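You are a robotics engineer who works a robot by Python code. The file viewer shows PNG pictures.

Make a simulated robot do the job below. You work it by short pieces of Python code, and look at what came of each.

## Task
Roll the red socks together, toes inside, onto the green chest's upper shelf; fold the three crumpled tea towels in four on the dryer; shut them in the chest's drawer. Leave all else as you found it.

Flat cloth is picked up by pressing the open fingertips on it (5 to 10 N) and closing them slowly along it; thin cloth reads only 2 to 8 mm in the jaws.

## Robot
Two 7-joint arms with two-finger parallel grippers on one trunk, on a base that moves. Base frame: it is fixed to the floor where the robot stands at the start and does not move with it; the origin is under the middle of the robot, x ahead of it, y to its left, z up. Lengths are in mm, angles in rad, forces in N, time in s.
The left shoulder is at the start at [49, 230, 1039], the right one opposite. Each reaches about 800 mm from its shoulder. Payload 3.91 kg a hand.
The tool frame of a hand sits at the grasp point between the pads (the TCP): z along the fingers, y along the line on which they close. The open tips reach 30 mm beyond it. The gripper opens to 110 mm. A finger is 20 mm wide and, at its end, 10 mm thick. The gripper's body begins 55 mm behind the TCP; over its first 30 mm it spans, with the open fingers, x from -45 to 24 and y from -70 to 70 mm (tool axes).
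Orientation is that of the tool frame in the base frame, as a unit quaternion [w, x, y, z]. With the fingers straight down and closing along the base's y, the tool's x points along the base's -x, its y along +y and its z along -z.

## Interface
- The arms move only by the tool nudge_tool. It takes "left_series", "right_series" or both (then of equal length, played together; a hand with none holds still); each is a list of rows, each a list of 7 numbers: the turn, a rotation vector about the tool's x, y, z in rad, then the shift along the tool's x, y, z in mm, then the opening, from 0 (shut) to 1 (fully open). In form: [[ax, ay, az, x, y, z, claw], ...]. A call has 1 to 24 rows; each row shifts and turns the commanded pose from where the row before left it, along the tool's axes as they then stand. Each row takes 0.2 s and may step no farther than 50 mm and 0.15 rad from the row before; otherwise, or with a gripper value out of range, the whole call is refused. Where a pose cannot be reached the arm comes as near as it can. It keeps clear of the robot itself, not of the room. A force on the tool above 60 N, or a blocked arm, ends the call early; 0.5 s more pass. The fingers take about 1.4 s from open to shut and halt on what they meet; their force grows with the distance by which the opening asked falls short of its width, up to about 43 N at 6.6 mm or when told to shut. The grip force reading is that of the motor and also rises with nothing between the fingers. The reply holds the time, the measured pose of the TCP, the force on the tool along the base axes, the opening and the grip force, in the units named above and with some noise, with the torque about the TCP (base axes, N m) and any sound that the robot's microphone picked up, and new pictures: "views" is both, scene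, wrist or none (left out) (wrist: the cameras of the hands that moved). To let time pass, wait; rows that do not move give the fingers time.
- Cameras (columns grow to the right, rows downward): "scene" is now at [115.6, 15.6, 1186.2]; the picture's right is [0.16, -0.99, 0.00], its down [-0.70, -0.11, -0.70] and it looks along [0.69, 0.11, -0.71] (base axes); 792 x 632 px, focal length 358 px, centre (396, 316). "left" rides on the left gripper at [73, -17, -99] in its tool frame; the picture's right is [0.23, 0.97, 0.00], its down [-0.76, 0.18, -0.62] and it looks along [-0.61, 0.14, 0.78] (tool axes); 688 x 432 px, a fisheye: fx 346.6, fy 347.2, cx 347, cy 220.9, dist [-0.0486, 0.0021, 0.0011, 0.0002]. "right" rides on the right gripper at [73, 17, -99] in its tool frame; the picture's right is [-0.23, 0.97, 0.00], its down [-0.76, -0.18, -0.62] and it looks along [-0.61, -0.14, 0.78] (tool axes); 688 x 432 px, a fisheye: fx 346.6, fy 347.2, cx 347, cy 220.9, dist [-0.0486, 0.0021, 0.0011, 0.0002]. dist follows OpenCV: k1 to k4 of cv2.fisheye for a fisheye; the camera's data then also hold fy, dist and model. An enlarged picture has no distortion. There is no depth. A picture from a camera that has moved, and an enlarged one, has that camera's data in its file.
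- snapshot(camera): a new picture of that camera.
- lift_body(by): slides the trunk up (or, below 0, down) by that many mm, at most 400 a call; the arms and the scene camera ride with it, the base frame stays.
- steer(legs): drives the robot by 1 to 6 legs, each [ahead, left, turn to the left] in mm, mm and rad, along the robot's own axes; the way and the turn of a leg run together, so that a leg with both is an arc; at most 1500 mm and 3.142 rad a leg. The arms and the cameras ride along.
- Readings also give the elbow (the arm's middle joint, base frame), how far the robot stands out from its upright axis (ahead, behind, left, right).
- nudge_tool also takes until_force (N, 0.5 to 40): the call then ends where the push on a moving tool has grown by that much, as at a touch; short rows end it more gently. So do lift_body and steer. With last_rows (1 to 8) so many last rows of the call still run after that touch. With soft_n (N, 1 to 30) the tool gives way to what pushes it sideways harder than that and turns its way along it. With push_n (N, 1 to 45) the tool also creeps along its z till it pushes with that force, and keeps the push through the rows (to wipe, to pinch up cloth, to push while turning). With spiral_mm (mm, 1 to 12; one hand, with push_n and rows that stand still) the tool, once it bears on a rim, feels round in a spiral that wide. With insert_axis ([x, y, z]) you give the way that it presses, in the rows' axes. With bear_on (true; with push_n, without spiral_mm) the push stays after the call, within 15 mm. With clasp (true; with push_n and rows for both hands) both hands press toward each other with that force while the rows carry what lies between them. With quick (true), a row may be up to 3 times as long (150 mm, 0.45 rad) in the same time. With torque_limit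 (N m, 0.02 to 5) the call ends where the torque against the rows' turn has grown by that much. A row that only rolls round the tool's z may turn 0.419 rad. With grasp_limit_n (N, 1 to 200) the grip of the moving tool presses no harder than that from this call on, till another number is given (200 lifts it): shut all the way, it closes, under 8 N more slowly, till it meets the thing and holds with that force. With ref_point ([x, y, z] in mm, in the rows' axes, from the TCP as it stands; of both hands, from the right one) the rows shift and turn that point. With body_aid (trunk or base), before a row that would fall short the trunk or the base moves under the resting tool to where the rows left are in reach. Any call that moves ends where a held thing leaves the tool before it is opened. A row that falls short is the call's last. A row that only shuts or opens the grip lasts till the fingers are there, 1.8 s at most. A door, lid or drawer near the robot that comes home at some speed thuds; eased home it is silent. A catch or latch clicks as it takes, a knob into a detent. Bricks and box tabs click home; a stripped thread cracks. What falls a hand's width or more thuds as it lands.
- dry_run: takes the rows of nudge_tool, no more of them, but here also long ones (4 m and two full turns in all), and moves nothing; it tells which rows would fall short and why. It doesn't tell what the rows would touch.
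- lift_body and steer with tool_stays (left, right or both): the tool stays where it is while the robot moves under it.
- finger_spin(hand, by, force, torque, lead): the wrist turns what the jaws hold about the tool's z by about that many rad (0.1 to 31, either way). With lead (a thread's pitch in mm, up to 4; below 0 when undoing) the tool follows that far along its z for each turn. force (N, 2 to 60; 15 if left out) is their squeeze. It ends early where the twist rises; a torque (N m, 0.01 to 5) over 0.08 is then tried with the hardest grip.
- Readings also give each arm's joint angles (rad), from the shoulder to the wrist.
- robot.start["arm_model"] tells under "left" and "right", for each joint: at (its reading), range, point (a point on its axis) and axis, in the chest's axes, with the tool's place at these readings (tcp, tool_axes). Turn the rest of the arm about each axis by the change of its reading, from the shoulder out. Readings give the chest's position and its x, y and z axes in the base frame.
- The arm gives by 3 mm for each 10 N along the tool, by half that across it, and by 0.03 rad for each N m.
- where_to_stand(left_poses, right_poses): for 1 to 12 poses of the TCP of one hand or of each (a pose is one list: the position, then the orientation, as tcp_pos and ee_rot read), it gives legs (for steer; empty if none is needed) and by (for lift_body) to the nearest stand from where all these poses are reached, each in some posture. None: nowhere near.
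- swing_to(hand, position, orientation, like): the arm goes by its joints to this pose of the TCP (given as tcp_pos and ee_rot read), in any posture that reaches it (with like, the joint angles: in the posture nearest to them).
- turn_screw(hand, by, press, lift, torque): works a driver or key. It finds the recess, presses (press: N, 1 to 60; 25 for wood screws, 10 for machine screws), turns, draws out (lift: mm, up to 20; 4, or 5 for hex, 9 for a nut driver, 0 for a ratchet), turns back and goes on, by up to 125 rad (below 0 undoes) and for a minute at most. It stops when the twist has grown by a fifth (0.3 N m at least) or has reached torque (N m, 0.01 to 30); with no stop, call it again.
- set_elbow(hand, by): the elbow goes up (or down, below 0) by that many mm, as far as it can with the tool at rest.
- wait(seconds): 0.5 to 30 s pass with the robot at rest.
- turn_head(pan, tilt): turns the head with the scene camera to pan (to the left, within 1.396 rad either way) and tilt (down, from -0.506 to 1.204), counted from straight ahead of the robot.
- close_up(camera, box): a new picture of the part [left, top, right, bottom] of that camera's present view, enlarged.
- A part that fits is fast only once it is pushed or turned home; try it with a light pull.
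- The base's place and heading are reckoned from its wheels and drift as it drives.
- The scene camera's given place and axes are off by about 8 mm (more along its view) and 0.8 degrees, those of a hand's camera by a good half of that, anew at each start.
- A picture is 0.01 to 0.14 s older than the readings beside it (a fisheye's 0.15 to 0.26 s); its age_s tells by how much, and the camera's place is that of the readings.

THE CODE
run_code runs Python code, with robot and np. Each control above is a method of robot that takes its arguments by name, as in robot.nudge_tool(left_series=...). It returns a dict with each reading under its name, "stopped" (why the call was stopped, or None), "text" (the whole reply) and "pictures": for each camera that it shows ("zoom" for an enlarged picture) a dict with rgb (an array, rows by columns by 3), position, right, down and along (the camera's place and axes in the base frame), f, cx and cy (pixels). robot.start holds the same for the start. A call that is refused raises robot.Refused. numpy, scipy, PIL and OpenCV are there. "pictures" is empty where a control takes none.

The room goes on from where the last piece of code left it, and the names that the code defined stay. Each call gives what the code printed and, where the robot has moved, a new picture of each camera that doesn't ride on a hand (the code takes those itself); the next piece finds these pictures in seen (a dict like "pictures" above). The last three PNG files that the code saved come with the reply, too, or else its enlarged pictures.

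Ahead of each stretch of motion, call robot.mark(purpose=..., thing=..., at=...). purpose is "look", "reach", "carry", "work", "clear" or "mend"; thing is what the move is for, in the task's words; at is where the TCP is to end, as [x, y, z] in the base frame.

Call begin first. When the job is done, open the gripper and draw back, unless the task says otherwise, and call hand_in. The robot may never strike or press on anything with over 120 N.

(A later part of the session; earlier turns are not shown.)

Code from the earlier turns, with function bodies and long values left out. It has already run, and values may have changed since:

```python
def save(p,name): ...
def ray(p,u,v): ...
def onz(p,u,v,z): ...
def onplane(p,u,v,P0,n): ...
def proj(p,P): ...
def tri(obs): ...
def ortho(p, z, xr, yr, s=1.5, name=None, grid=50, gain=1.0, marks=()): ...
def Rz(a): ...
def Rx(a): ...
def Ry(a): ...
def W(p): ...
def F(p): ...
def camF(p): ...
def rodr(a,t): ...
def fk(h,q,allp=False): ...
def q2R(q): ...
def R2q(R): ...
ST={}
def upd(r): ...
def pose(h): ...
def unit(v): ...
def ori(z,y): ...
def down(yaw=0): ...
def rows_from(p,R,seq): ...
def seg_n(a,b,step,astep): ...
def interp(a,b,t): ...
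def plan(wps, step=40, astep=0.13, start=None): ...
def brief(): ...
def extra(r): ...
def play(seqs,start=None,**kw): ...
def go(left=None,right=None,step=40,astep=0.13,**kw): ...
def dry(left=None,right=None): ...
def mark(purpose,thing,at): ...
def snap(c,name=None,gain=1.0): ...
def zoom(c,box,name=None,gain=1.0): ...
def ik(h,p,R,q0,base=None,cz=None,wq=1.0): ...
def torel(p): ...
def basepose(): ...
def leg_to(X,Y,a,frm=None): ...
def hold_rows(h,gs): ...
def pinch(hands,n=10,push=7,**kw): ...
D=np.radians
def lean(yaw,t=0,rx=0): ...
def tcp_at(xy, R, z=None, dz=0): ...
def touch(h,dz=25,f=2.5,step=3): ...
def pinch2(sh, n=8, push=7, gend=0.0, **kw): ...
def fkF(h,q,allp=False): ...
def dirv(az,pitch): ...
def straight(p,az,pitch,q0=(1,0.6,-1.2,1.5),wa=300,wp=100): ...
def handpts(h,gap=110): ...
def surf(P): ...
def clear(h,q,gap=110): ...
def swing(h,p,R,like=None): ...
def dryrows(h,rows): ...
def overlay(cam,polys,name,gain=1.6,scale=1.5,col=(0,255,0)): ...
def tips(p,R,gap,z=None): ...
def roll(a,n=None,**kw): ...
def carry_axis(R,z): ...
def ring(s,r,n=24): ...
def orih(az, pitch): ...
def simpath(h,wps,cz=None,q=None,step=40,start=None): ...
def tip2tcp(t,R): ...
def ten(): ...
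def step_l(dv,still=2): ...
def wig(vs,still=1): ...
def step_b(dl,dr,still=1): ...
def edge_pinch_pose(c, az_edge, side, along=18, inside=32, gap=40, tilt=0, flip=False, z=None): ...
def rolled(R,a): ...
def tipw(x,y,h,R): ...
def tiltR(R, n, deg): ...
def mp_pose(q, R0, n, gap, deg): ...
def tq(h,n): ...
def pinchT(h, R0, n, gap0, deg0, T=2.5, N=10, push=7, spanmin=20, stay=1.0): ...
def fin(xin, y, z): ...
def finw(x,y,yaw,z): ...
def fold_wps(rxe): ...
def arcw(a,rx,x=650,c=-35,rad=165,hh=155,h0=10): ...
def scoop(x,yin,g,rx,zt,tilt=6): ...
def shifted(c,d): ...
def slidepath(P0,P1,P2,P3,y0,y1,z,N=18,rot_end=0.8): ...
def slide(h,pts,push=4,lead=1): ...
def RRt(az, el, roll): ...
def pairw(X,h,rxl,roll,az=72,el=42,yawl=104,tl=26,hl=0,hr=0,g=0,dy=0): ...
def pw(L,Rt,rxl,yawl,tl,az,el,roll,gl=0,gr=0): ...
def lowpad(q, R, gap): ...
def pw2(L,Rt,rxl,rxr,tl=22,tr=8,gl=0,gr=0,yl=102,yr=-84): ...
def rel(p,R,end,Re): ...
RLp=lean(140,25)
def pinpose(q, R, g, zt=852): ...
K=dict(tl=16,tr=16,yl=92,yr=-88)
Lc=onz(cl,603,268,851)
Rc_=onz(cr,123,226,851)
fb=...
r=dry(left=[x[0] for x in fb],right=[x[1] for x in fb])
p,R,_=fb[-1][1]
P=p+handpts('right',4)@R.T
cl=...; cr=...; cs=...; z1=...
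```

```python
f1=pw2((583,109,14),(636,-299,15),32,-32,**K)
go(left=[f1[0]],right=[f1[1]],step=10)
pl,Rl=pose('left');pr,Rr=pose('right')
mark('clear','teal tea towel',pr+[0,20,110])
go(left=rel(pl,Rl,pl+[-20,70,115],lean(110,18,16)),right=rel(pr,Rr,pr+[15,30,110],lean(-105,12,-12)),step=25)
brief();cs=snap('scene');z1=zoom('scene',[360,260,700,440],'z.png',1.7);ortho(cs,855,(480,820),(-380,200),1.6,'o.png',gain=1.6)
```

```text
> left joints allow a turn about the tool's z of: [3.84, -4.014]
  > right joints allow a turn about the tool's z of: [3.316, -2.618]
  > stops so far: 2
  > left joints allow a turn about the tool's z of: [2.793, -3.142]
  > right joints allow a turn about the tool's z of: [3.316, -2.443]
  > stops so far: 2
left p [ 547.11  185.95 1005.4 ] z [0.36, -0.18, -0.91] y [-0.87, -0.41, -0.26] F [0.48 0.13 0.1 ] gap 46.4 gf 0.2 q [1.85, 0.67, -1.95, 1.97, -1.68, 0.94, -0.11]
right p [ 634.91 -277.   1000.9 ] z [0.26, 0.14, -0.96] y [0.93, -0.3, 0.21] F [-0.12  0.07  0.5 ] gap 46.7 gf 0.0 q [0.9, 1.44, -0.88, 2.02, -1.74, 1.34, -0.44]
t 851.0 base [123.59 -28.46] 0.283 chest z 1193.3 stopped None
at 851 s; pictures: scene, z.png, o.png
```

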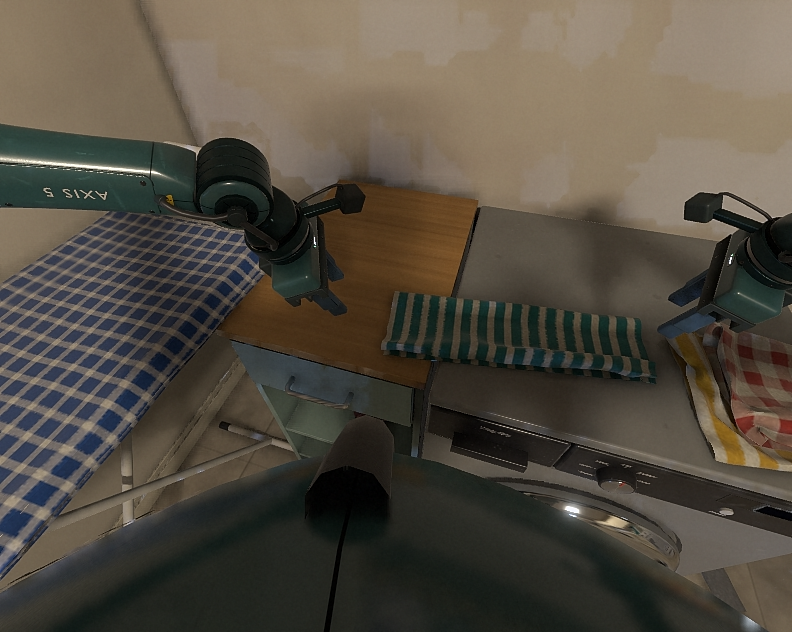

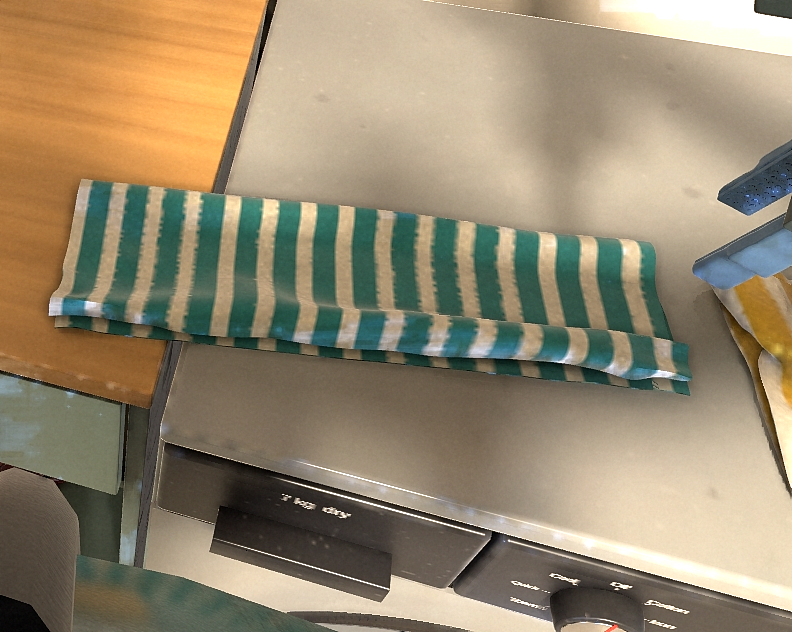

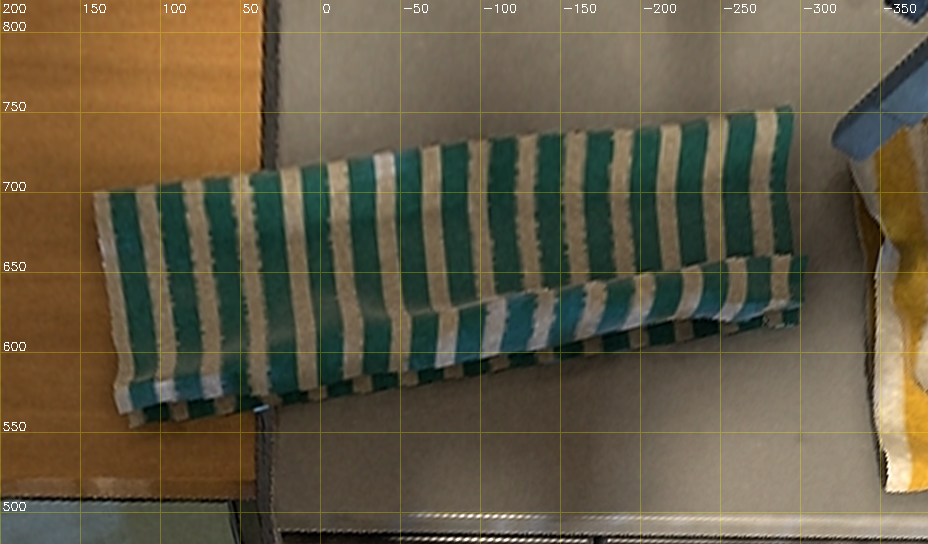

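```python
R0=lean(-172.4,14);n=np.array([0.132,-0.991])
p,R=mp_pose(np.array([630,88,854.]),R0,n,52,3.0)
wl=[(np.array([515,295,1030.]),lean(125,22,8),0.42),(np.array([480,360,1040.]),RLp,0.42),(np.array([470,370,1040.]),RLp,0.42)]
wr=[(np.array([630,-150,985.]),lean(-135,12,-5),0.45),(p+[2,-40,80],lean(-168,14,-3),52/110),(p+[-3,0,45],R,52/110)]
r=dry(left=wl+[wl[-1]],right=wr+[(p,R)])
if r['text'].startswith('every'):
    mark('reach','teal tea towel',p)
    go(left=wl,right=wr,step=35)
    brief();cr=snap('right','r.png',1.4);ortho(cr,853,(520,760),(-20,200),3.2,'o.png',gain=1.5,marks=[(630,88),(623,140)])
```

```text
every row is in reach
  > left joints allow a turn about the tool's z of: [2.618, -3.316]
  > right joints allow a turn about the tool's z of: [2.094, -4.363]
  > stops so far: 2
left p [ 469.96  370.16 1039.9 ] z [0.32, -0.27, -0.91] y [-0.65, -0.76, 0.0] F [ 0.27 -0.24  0.  ] gap 46.4 gf 0.0 q [1.93, 1.29, -1.92, 1.97, -1.33, 1.12, -0.36]
right p [623.59 116.18 929.1 ] z [0.24, -0.01, -0.97] y [0.14, -0.99, 0.05] F [-0.3   0.33  0.4 ] gap 52.5 gf 0.0 q [1.16, 0.12, -1.25, 1.37, -2.27, 1.7, 1.25]
t 854.0 base [123.59 -28.46] 0.283 chest z 1192.3 stopped None
at 854 s; pictures: scene, r.png, o.png
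```

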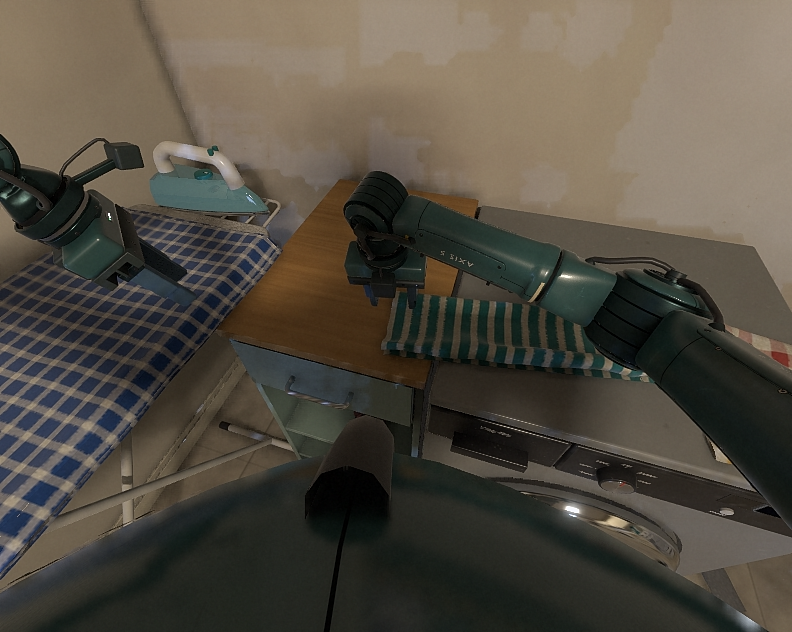

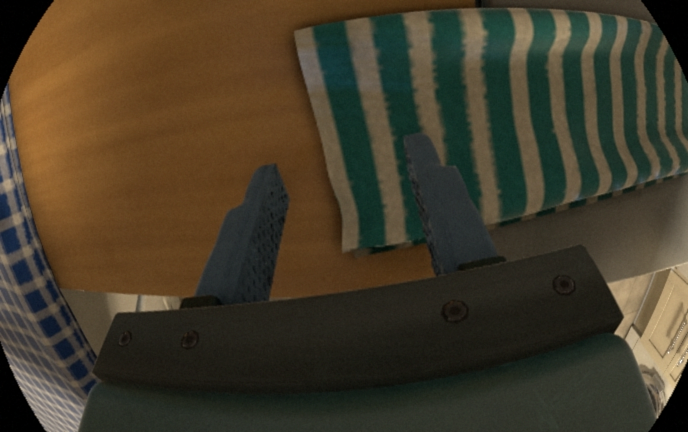

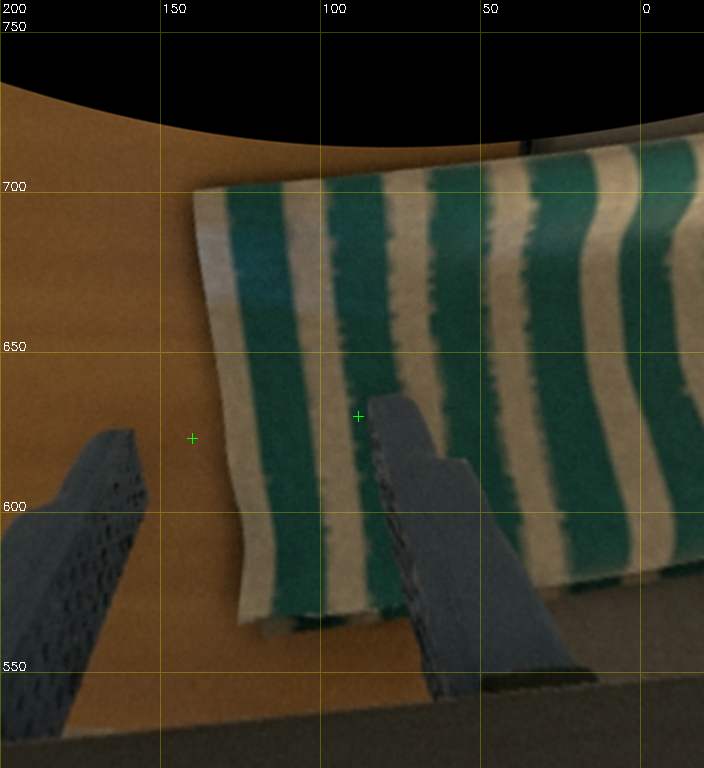

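```python
p,R=mp_pose(np.array([628,89,854.]),R0,n,52,3.0)
go(right=[(p+[0,0,8],R,52/110)],step=20)
touch('right',dz=16,f=4,step=2)
mark('work','teal tea towel',pose('right')[0])
pinchT('right',R0,n,52,2.8)
p,R=pose('right');print(p)
go(right=[(p+[1,-8,40],None,0)],step=20)
brief();snap('right','r.png',1.3);zoom('scene',[340,260,480,380],'z.png',1.6)
```

```text
> right joints allow a turn about the tool's z of: [2.094, -4.363]
  > stops so far: 2
  > right joints allow a turn about the tool's z of: [2.094, -4.363]
  > stops so far: 2
  > stopped in row 8 (right hand): the force on the tool changed by as much as was asked; the commanded pose now lies on the row's line, as far along as the tool got
STOPPED stopped in row 8 (right hand): the force on the tool changed by as much as was asked; the commanded pose now lies on the row's line, as far along as the tool got
touch right [625.95 115.88 881.3 ] [-0.55 -0.25  1.3 ]
  > right joints allow a turn about the tool's z of: [2.094, -4.363]
  > stops so far: 2
gap 4.3 43.1
[629.48  96.12 880.9 ]
  > right joints allow a turn about the tool's z of: [2.094, -4.363]
  > stops so far: 2
left p [ 470.18  370.11 1040.  ] z [0.32, -0.27, -0.91] y [-0.65, -0.76, 0.0] F [ 0.42 -0.41 -0.1 ] gap 46.4 gf 0.0 q [1.93, 1.29, -1.92, 1.97, -1.33, 1.12, -0.36]
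right p [630.64  86.81 918.3 ] z [0.26, -0.09, -0.96] y [0.13, -0.98, 0.13] F [-0.37  0.21  0.  ] gap 4.3 gf 43.2 q [1.16, 0.18, -1.29, 1.4, -2.28, 1.74, 1.24]
t 860.7 base [123.59 -28.46] 0.283 chest z 1192.6 stopped None
at 861 s; pictures: scene, r.png, z.png
```

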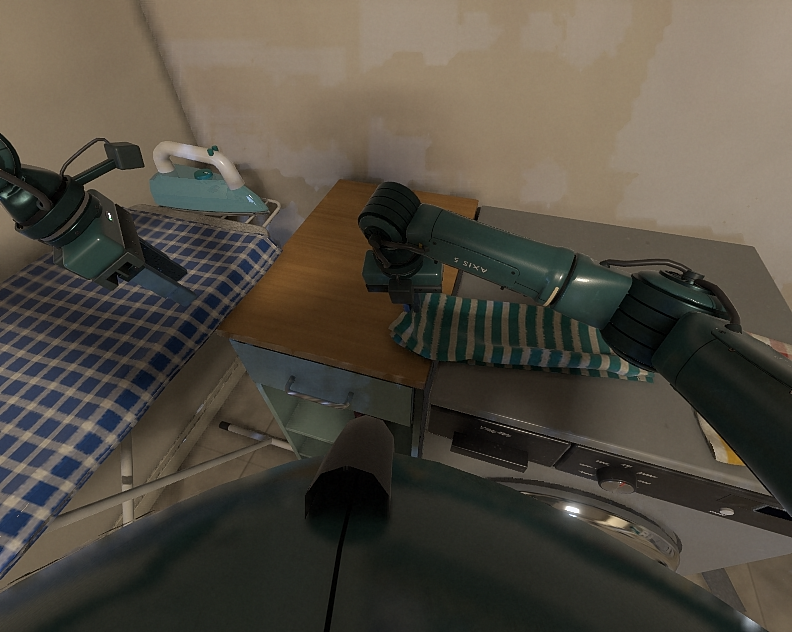

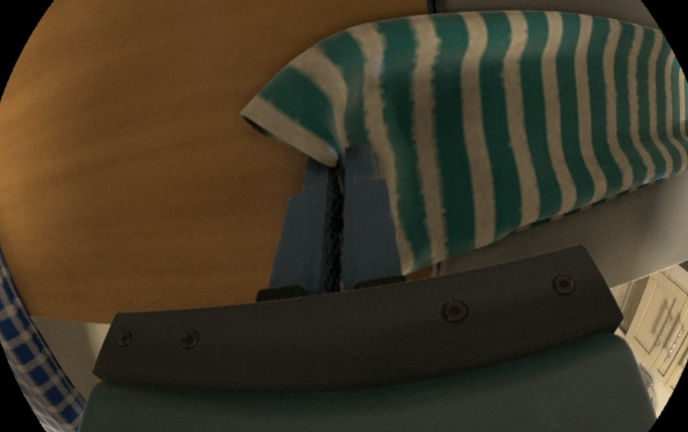

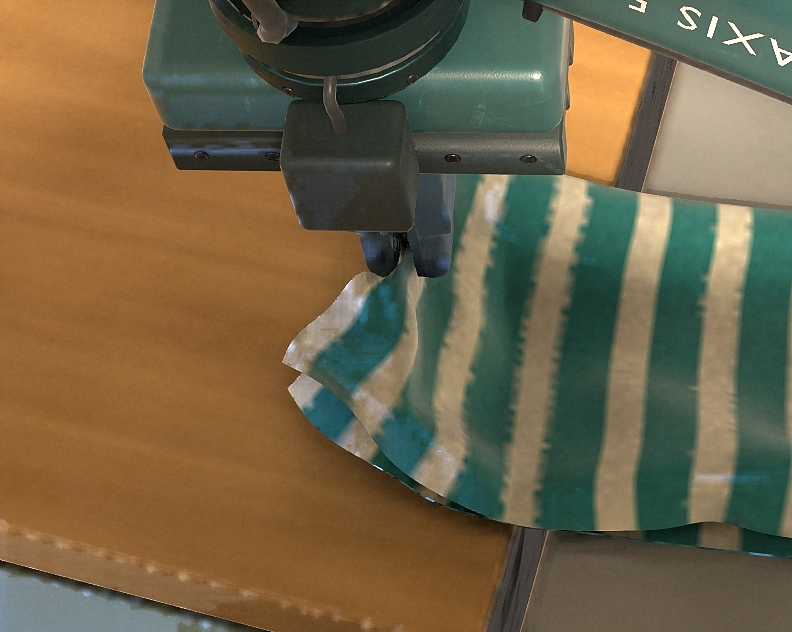

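```python
E0=np.array([631,130.])
def arct(s,h,rx,tl=14):
    R=lean(-172.4,tl,rx);P=E0+n*s;return (tipw(P[0],P[1],h,R),R,0)
w1=[arct(212-171*np.cos(D(a)),10+158*np.sin(D(a)),rx) for a,rx in[(30,-7),(55,-3),(80,6),(102,14)]]
r=dry(right=w1+[arct(380,36,40)])
if r['text'].startswith('every'):
    mark('work','teal tea towel',arct(380,36,40)[0])
    go(right=w1,step=30)
    brief();cr=snap('right','r.png',1.3);ortho(cr,857,(560,800),(-360,-40),2.8,'o.png',gain=1.6);zoom('scene',[440,200,720,420],'z.png',1.6)
```

```text
every row is in reach
  > right joints allow a turn about the tool's z of: [2.094, -3.84]
  > stops so far: 2
left p [ 470.23  370.33 1040.  ] z [0.32, -0.27, -0.91] y [-0.65, -0.76, 0.0] F [ 0.51  0.03 -0.8 ] gap 46.4 gf 0.0 q [1.93, 1.29, -1.92, 1.97, -1.33, 1.12, -0.36]
right p [ 657.08 -122.59 1045.2 ] z [0.2, 0.26, -0.94] y [0.19, -0.96, -0.23] F [ 0.02  0.32 -0.1 ] gap 4.1 gf 43.7 q [1.22, 0.98, -1.03, 1.89, -1.74, 1.53, 0.95]
t 863.6 base [123.59 -28.46] 0.283 chest z 1193.1 stopped None
at 864 s; pictures: scene, r.png, o.png, z.png
```

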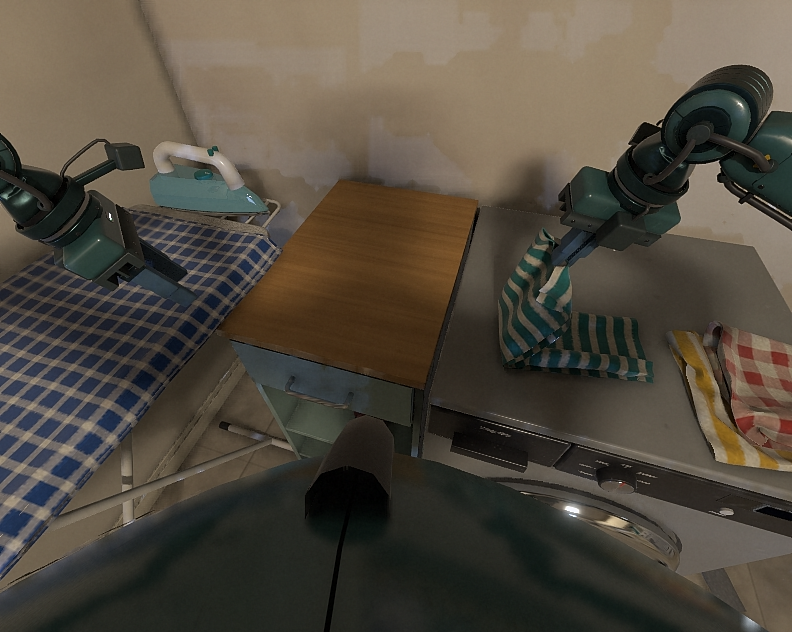

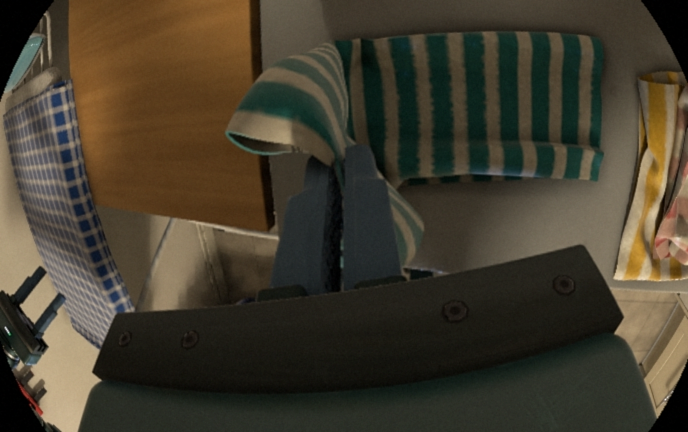

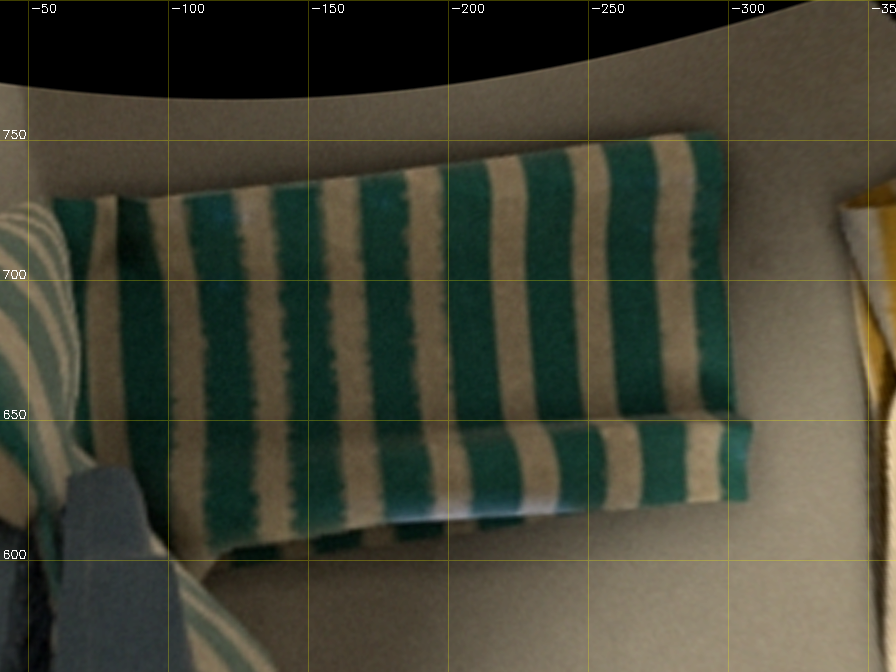

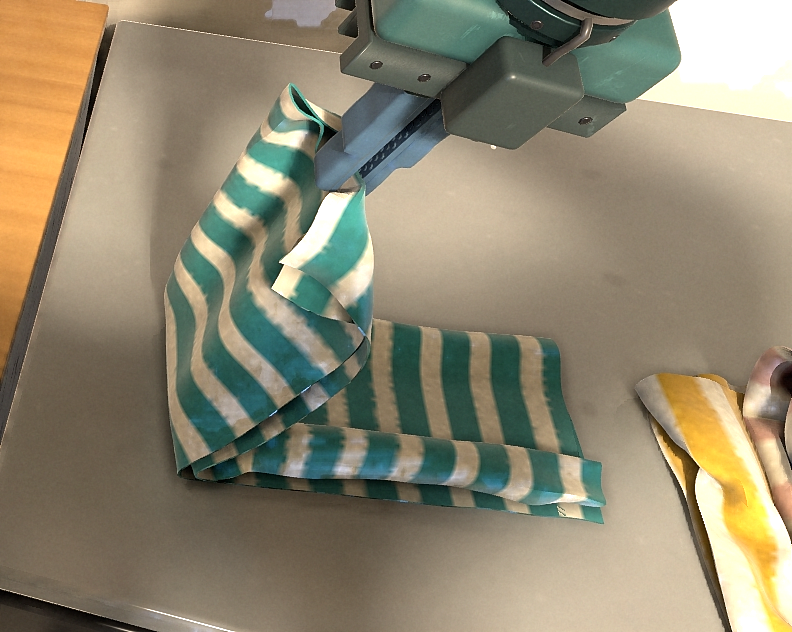

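```python
w2=[arct(300,150,24),arct(350,112,33),arct(378,70,40),arct(390,36,45,tl=10)]
p,R,_=w2[-1];P=p+handpts('right',36)@R.T;print(P[np.argsort(P[:,2])[:8]].round().tolist())
r=dry(right=w2)
if r['text'].startswith('every'):
    go(right=w2,step=22)
    brief();cr=snap('right','r.png',1.3);zoom('scene',[490,270,730,430],'z.png',1.6)
```

```text
[[679.0, -277.0, 867.0], [698.0, -274.0, 870.0], [652.0, -373.0, 889.0], [719.0, -364.0, 901.0], [667.0, -239.0, 906.0], [686.0, -236.0, 909.0], [650.0, -412.0, 928.0], [717.0, -403.0, 940.0]]
every row is in reach
  > right joints allow a turn about the tool's z of: [3.142, -2.967]
  > stops so far: 2
left p [ 470.08  370.09 1039.9 ] z [0.32, -0.27, -0.91] y [-0.65, -0.76, 0.0] F [ 0.24 -0.14  0.  ] gap 46.4 gf 0.0 q [1.93, 1.29, -1.92, 1.97, -1.33, 1.12, -0.36]
right p [ 680.26 -277.78  907.3 ] z [0.03, 0.72, -0.69] y [0.21, -0.68, -0.7] F [0.94 0.36 0.3 ] gap 4.1 gf 42.7 q [0.68, 1.25, -0.9, 1.36, -0.95, 1.14, -0.16]
t 866.8 base [123.59 -28.46] 0.283 chest z 1193.0 stopped None
at 867 s; pictures: scene, r.png, z.png
```

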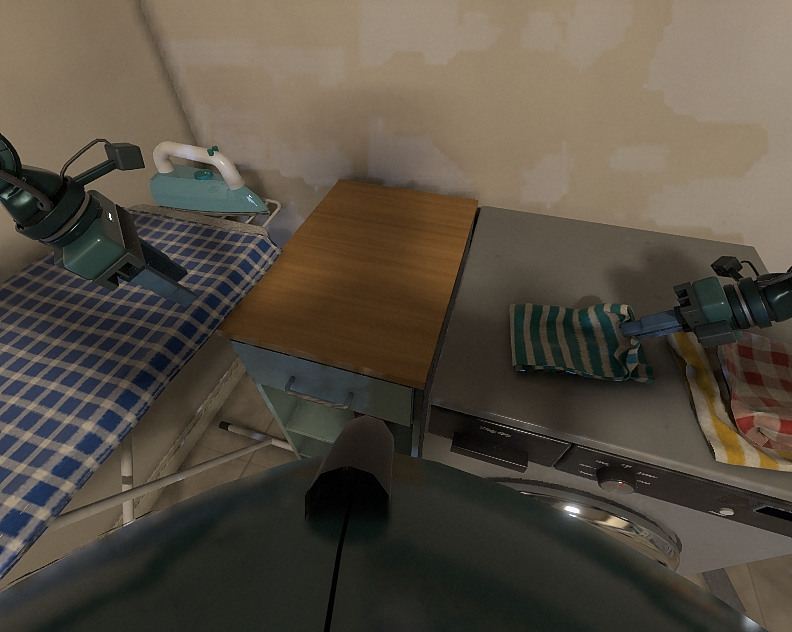

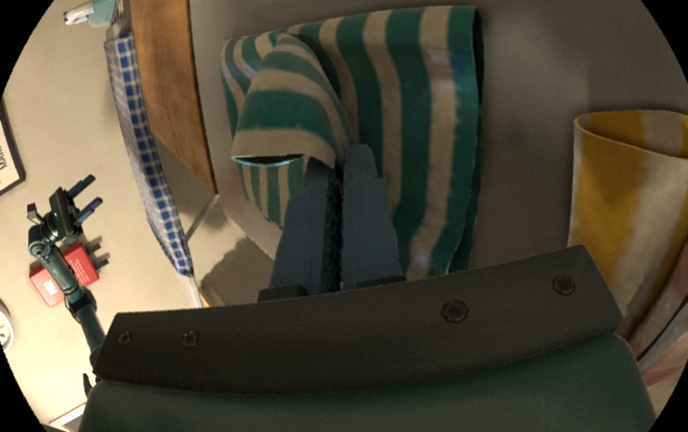

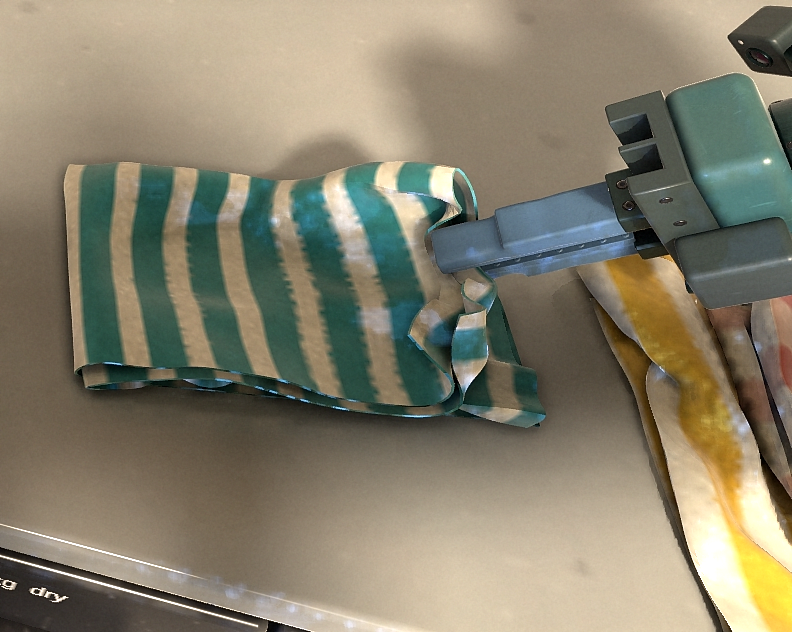

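```python
a=arct(391,33,48,tl=10)
mark('clear','teal tea towel',arct(440,100,35)[0])
go(right=[(a[0],a[1],0.0),(a[0],a[1],0.1),(a[0],a[1],0.2),(a[0],a[1],0.28),(a[0],a[1],0.3)],step=20)
brief();cr=snap('right','r.png',1.3);zoom('scene',[490,270,730,430],'z.png',1.6)
```

```text
> right joints allow a turn about the tool's z of: [3.316, -2.793]
  > stops so far: 2
left p [ 470.18  370.11 1039.8 ] z [0.32, -0.27, -0.91] y [-0.65, -0.76, 0.0] F [ 0.66 -0.13 -0.1 ] gap 46.4 gf 0.2 q [1.93, 1.29, -1.92, 1.97, -1.33, 1.12, -0.36]
right p [ 682.99 -279.85  905.2 ] z [0.02, 0.75, -0.66] y [0.22, -0.65, -0.73] F [0.77 0.21 0.2 ] gap 31.0 gf 0.1 q [0.68, 1.23, -0.89, 1.3, -0.9, 1.18, -0.22]
t 868.6 base [123.59 -28.46] 0.283 chest z 1193.0 stopped None
at 869 s; pictures: scene, r.png, z.png
```

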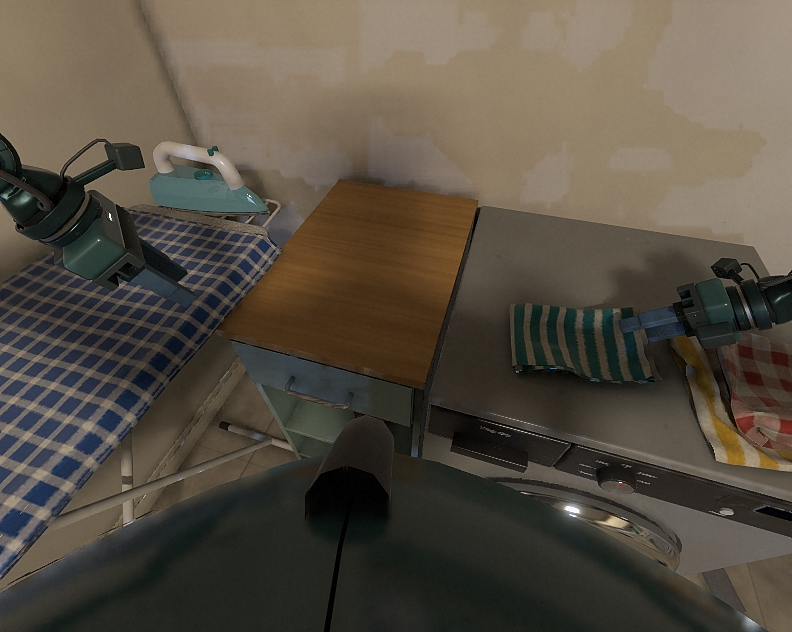

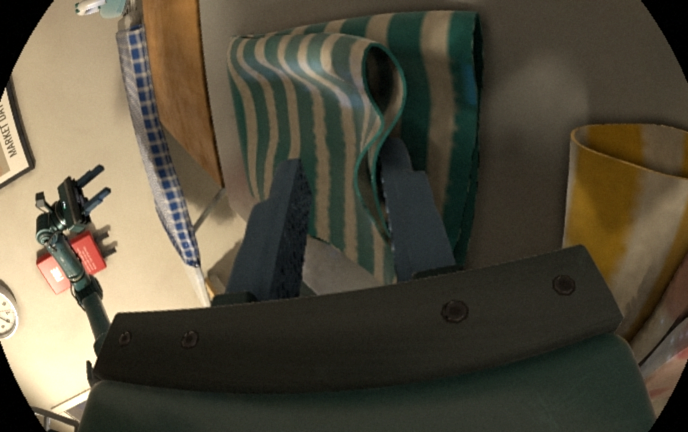

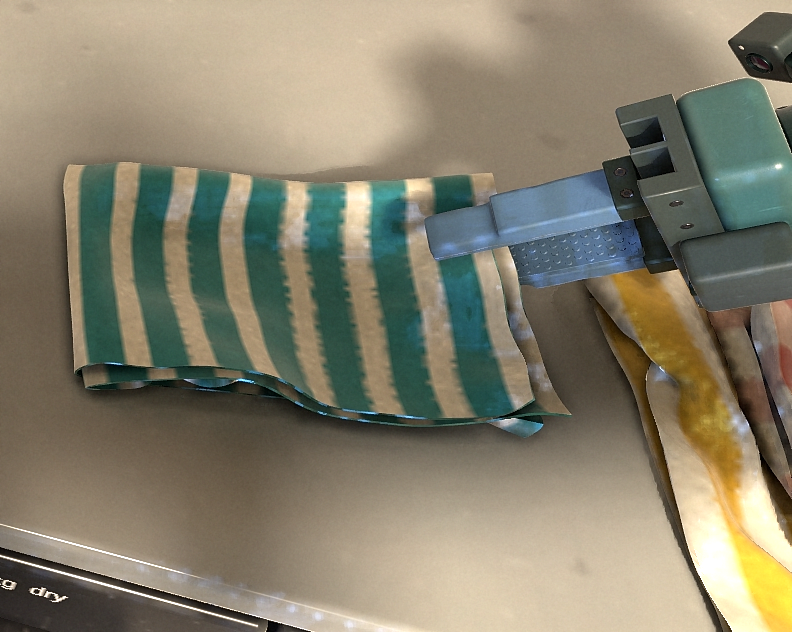

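```python
a=arct(396,33,46,tl=10);b=arct(428,37,42,tl=10);c=arct(445,60,38,tl=10);d_=arct(450,130,25,tl=10)
go(right=[(a[0],a[1],0.38),(b[0],b[1],0.42),(c[0],c[1],0.42),(d_[0],d_[1],0.42)],step=32)
brief();cr=snap('right','r.png',1.3);zoom('scene',[490,270,730,430],'z.png',1.6);cs=snap('scene');ortho(cs,860,(480,820),(-580,0),1.6,'o.png',gain=1.6)
```

```text
> right joints allow a turn about the tool's z of: [2.793, -3.142]
  > stops so far: 2
left p [ 470.28  370.14 1039.7 ] z [0.32, -0.27, -0.91] y [-0.65, -0.76, 0.0] F [ 0.68 -0.23 -0.3 ] gap 46.4 gf 0.0 q [1.93, 1.29, -1.92, 1.97, -1.33, 1.12, -0.36]
right p [ 688.06 -329.63 1008.6 ] z [0.1, 0.44, -0.89] y [0.19, -0.89, -0.42] F [0.75 0.3  0.  ] gap 46.1 gf 0.0 q [0.93, 1.38, -0.87, 1.52, -1.3, 1.38, 0.18]
t 870.3 base [123.59 -28.46] 0.283 chest z 1193.0 stopped None
at 870 s; pictures: scene, r.png, z.png, o.png
```

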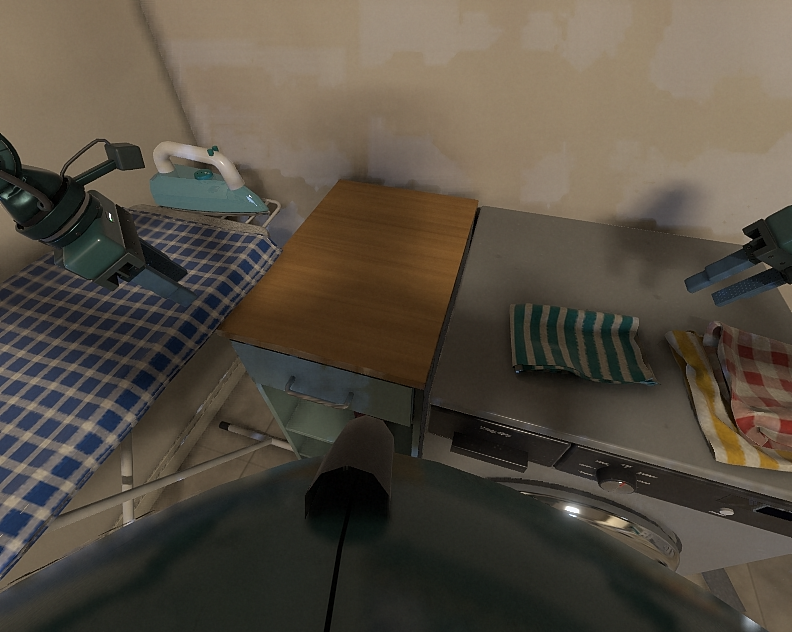

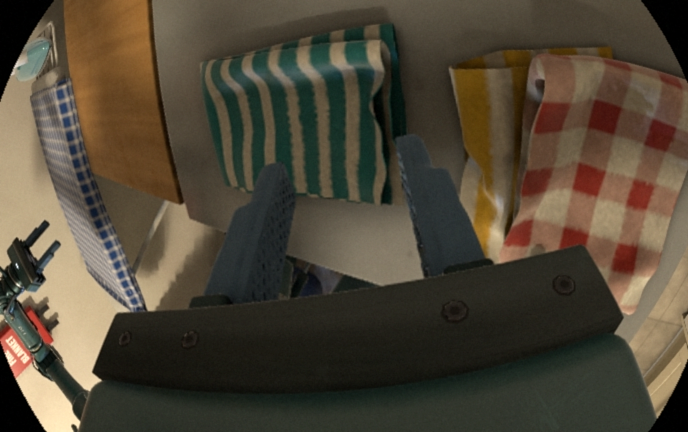

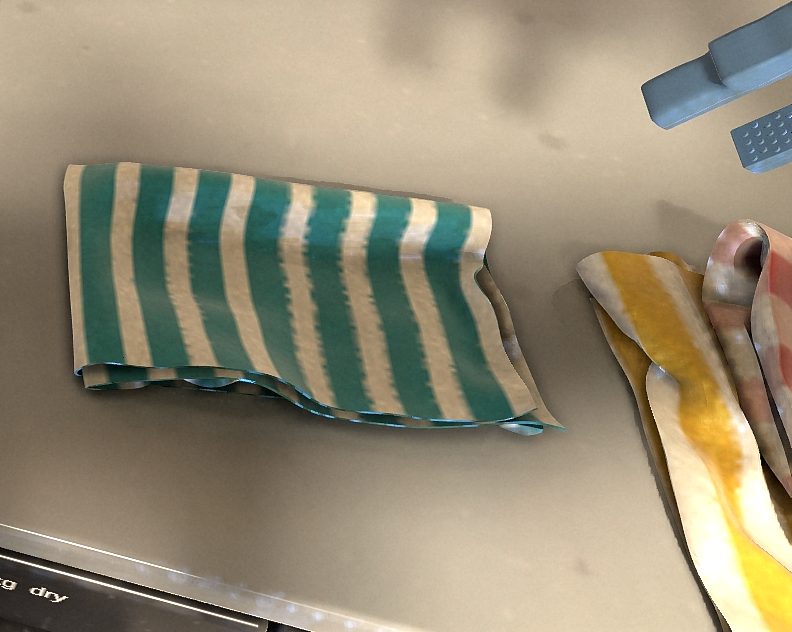

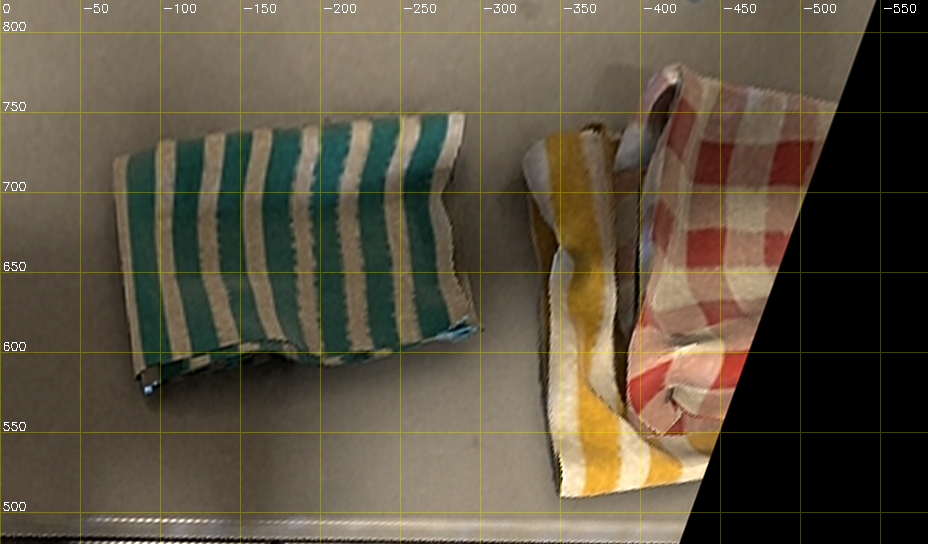

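```python
z2=zoom('right',[430,20,688,330],'z2.png',1.6);z1=zoom('scene',[655,305,792,480],'z.png',1.7)
```

```text
at 870 s; pictures: z2.png, z.png
```

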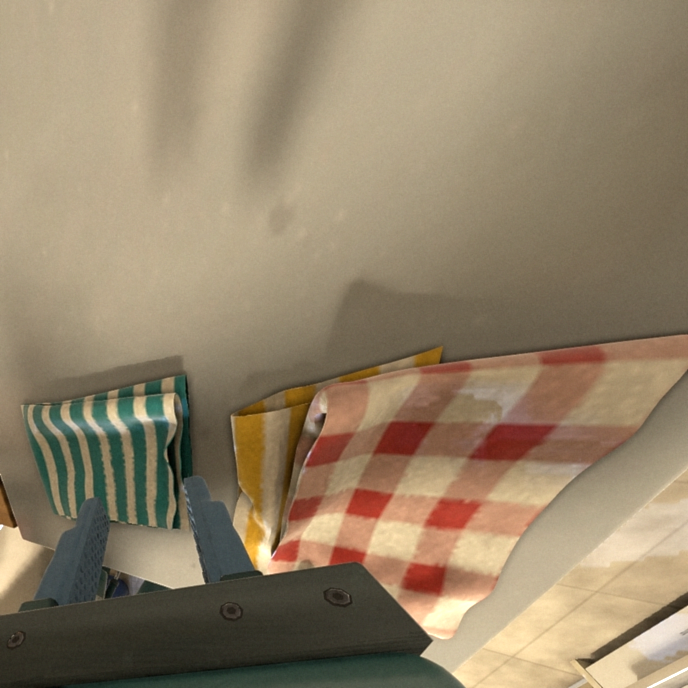

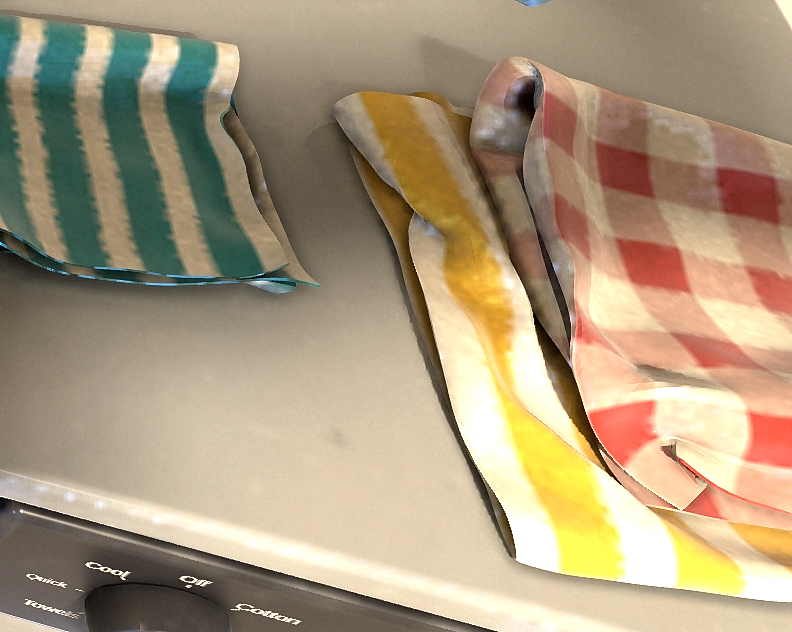

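```python
ql=np.array(ST['left_joint angles'])
RH=lean(90,-25,50);print(RH.round(2))
RS=lean(85,12,78)     # clamp from the front, jaws closing nearly upright
RT=lean(180,8,12)     # teal pinch at its fold, closing along Y
RD=lean(180,0,-38)    # in the drawer, fingers toward +Y
print(RS.round(2),RT.round(2),RD.round(2))
poses={'handle':(np.array([487,232,751.]),RH),'pulled':(np.array([170,232,751.]),RH),'stack-400':(tipw(492,-400,0,RS),RS),'stackpre':(tipw(415,-395,0,RS),RS),'stack-300':(tipw(492,-300,0,RS),RS),'teal':(tipw(655,-100,0,RT),RT),'hang':(tipw(380,340,100,lean(180,0,0)),lean(180,0,0)),'lay':(tipw(380,200,-155,RD),RD)}
for base in [(60,-320,0),(20,-380,0),(-20,-400,0),(20,-380,-0.25)]:
  for cz in (1190,1090):
    print(base,cz)
    for k,(p,R) in poses.items():
        s=ik('left',p,R,ql,base=base,cz=cz,wq=0.5);print('   ',k,s[0].round(2).tolist(),round(s[1],1),round(s[2],2))
```

```text
[[-0.   -0.64  0.77]
 [-0.91  0.32  0.27]
 [-0.42 -0.69 -0.58]]
[[-0.09 -0.22  0.97]
 [-0.97 -0.18 -0.13]
 [ 0.21 -0.96 -0.2 ]] [[ 0.99  0.03  0.14]
 [-0.   -0.98  0.21]
 [ 0.14 -0.21 -0.97]] [[ 1.   -0.   -0.  ]
 [-0.   -0.79 -0.62]
 [ 0.    0.62 -0.79]]
(60, -320, 0) 1190
    handle [-0.29, 0.78, 0.06, 1.44, -2.83, 0.34, -1.52] 0.0 0.0
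    pulled [1.78, 2.54, -2.54, 1.82, -1.26, 0.1, -2.97] 31.8 0.19
    stack-400 [1.46, -0.37, -2.5, 1.7, -2.83, 1.74, 1.2] 5.7 0.06
    stackpre [1.36, -0.37, -2.44, 1.86, -2.83, 1.96, 1.17] 12.3 0.11
    stack-300 [-0.52, -0.37, -0.29, 1.91, -2.83, 0.07, -2.12] 6.0 0.07
    teal [1.6, 0.4, -2.08, 1.16, -1.6, 1.17, 0.82] 0.0 0.0
    hang [1.87, 1.66, -1.9, 1.3, -1.59, 1.54, -0.35] 0.0 0.0
    lay [0.74, 1.06, -1.67, 0.55, -0.47, 1.34, -0.98] 0.0 0.0
(60, -320, 0) 1090
    handle [1.89, 1.62, -2.54, 1.74, -2.83, 0.38, -0.67] 14.4 0.13
    pulled [1.47, 2.54, -2.47, 1.99, -2.12, -0.27, -2.01] 0.0 0.0
    stack-400 [1.65, -0.27, -2.3, 1.93, -2.83, 1.83, 1.07] 0.0 0.0
    stackpre [1.65, -0.37, -2.29, 2.09, -2.73, 1.98, 1.18] 8.1 0.06
    stack-300 [1.81, -0.2, -2.54, 2.2, -2.83, 1.84, 1.36] 1.3 0.01
    teal [1.8, 0.45, -2.06, 1.25, -1.5, 1.32, 0.79] 0.0 0.0
    hang [2.04, 1.62, -1.74, 1.27, -1.68, 1.85, -0.36] 0.0 0.0
    lay [1.27, 1.37, -2.08, 1.03, -0.53, 1.28, -0.79] 0.0 0.0
(20, -380, 0) 1190
    handle [1.25, 1.08, -2.51, 1.11, -0.88, -0.5, -2.11] 0.0 0.0
    pulled [0.77, 1.5, -2.54, 1.52, -1.22, -1.13, -2.03] 0.0 0.0
    stack-400 [-0.36, -0.37, -0.3, 1.73, -2.83, 0.03, -2.1] 11.9 0.14
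    stackpre [1.45, -0.31, -2.54, 1.91, -2.83, 1.92, 1.28] 11.4 0.1
    stack-300 [-0.39, -0.37, -0.13, 1.93, -2.83, 0.24, -2.07] 1.1 0.01
    teal [1.56, 0.4, -2.08, 0.88, -1.51, 1.14, 0.55] 0.0 0.0
    hang [1.83, 1.37, -2.05, 0.76, -1.37, 1.46, -0.63] 0.0 0.0
    lay [0.79, 0.89, -1.76, 0.13, -0.41, 1.46, -1.06] 25.7 0.12
(20, -380, 0) 1090
    handle [-0.07, 1.35, -0.42, 1.44, -2.83, 0.27, -0.88] 0.0 0.0
    pulled [1.56, 2.41, -2.38, 1.82, -2.46, -0.2, -1.57] 0.0 0.0
    stack-400 [1.8, -0.2, -2.48, 2.02, -2.83, 1.69, 1.26] 0.0 0.0
    stackpre [1.7, -0.24, -2.42, 2.18, -2.82, 1.98, 1.26] 0.0 0.0
    stack-300 [1.87, -0.0, -2.54, 2.21, -2.83, 1.71, 1.27] 15.9 0.14
    teal [1.75, 0.45, -2.06, 1.0, -1.46, 1.3, 0.54] 0.0 0.0
    hang [2.1, 1.32, -2.02, 0.7, -1.54, 1.71, -0.65] 0.0 0.0
    lay [0.95, 0.97, -1.54, 0.13, -0.73, 1.71, -0.99] 3.5 0.02
(-20, -400, 0) 1190
    handle [1.11, 1.0, -2.31, 0.84, -1.13, -0.35, -1.87] 0.0 0.0
    pulled [0.89, 1.51, -2.54, 1.46, -1.24, -0.99, -2.0] 0.0 0.0
    stack-400 [-0.23, -0.37, -0.22, 1.68, -2.83, 0.1, -2.06] 10.4 0.13
    stackpre [-0.51, -0.37, -0.31, 1.87, -2.83, 0.04, -2.13] 7.8 0.09
    stack-300 [-0.25, -0.37, -0.04, 1.86, -2.83, 0.31, -2.05] 0.0 0.0
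    teal [1.44, 0.19, -2.02, 0.34, -1.4, 1.19, 0.21] 0.0 0.0
    hang [1.56, 1.03, -1.94, 0.13, -1.2, 1.49, -0.91] 4.6 0.02
    lay [0.87, 0.87, -2.08, 0.13, -0.15, 1.38, -1.03] 43.8 0.21
(-20, -400, 0) 1090
    handle [0.74, 1.33, -1.32, 1.22, -2.83, 0.17, -0.72] 0.0 0.0
    pulled [1.62, 2.3, -2.37, 1.76, -2.44, -0.14, -1.53] 0.0 0.0
    stack-400 [1.86, -0.16, -2.54, 1.96, -2.83, 1.56, 1.28] 2.7 0.03
    stackpre [1.8, -0.21, -2.51, 2.16, -2.83, 1.82, 1.33] 0.0 0.0
    stack-300 [1.89, 0.09, -2.54, 2.12, -2.83, 1.57, 1.2] 19.5 0.19
    teal [1.66, 0.3, -2.03, 0.59, -1.4, 1.32, 0.29] 0.0 0.0
    hang [1.85, 1.02, -2.05, 0.13, -1.31, 1.65, -0.91] 7.4 0.03
    lay [1.04, 0.95, -1.82, 0.13, -0.52, 1.62, -0.96] 22.7 0.11
(20, -380, -0.25) 1190
    handle [1.07, 1.36, -2.48, 1.19, -0.95, -0.64, -1.96] 0.0 0.0
    pulled [1.67, 2.54, -2.54, 1.51, -2.83, -0.3, -1.18] 38.9 0.14
    stack-400 [1.48, -0.03, -2.54, 1.9, -2.83, 1.88, 1.29] 11.2 0.11
    stackpre [1.43, -0.07, -2.54, 2.04, -2.83, 1.98, 1.35] 15.8 0.13
    stack-300 [-0.5, -0.37, 0.04, 2.07, -2.83, 0.18, -1.98] 1.5 0.02
    teal [1.64, 0.85, -2.13, 1.26, -1.64, 1.13, 0.73] 0.0 0.0
    hang [1.77, 1.78, -1.75, 0.86, -1.61, 1.55, -0.67] 0.0 0.0
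    lay [0.36, 1.08, -1.53, 0.13, -0.17, 1.5, -1.16] 21.1 0.1
(20, -380, -0.25) 1090
    handle [2.11, 2.09, -2.52, 1.51, -2.64, 0.22, -1.2] 0.0 0.0
    pulled [1.36, 2.54, -2.53, 1.71, -2.14, -0.53, -1.75] 0.0 0.0
    stack-400 [1.75, 0.03, -2.52, 2.18, -2.83, 1.9, 1.3] 0.0 0.0
    stackpre [1.84, -0.32, -2.54, 2.31, -2.42, 1.98, 1.67] 5.3 0.04
    stack-300 [1.77, 0.27, -2.54, 2.36, -2.83, 1.96, 1.27] 21.0 0.17
    teal [1.85, 0.91, -2.1, 1.35, -1.59, 1.33, 0.69] 0.0 0.0
    hang [1.91, 1.71, -1.41, 0.8, -1.97, 1.89, -0.73] 0.0 0.0
    lay [0.54, 1.3, -1.67, 0.32, -0.18, 1.64, -1.1] 0.0 0.0
at 870 s; pictures: none, as the robot has not moved
```

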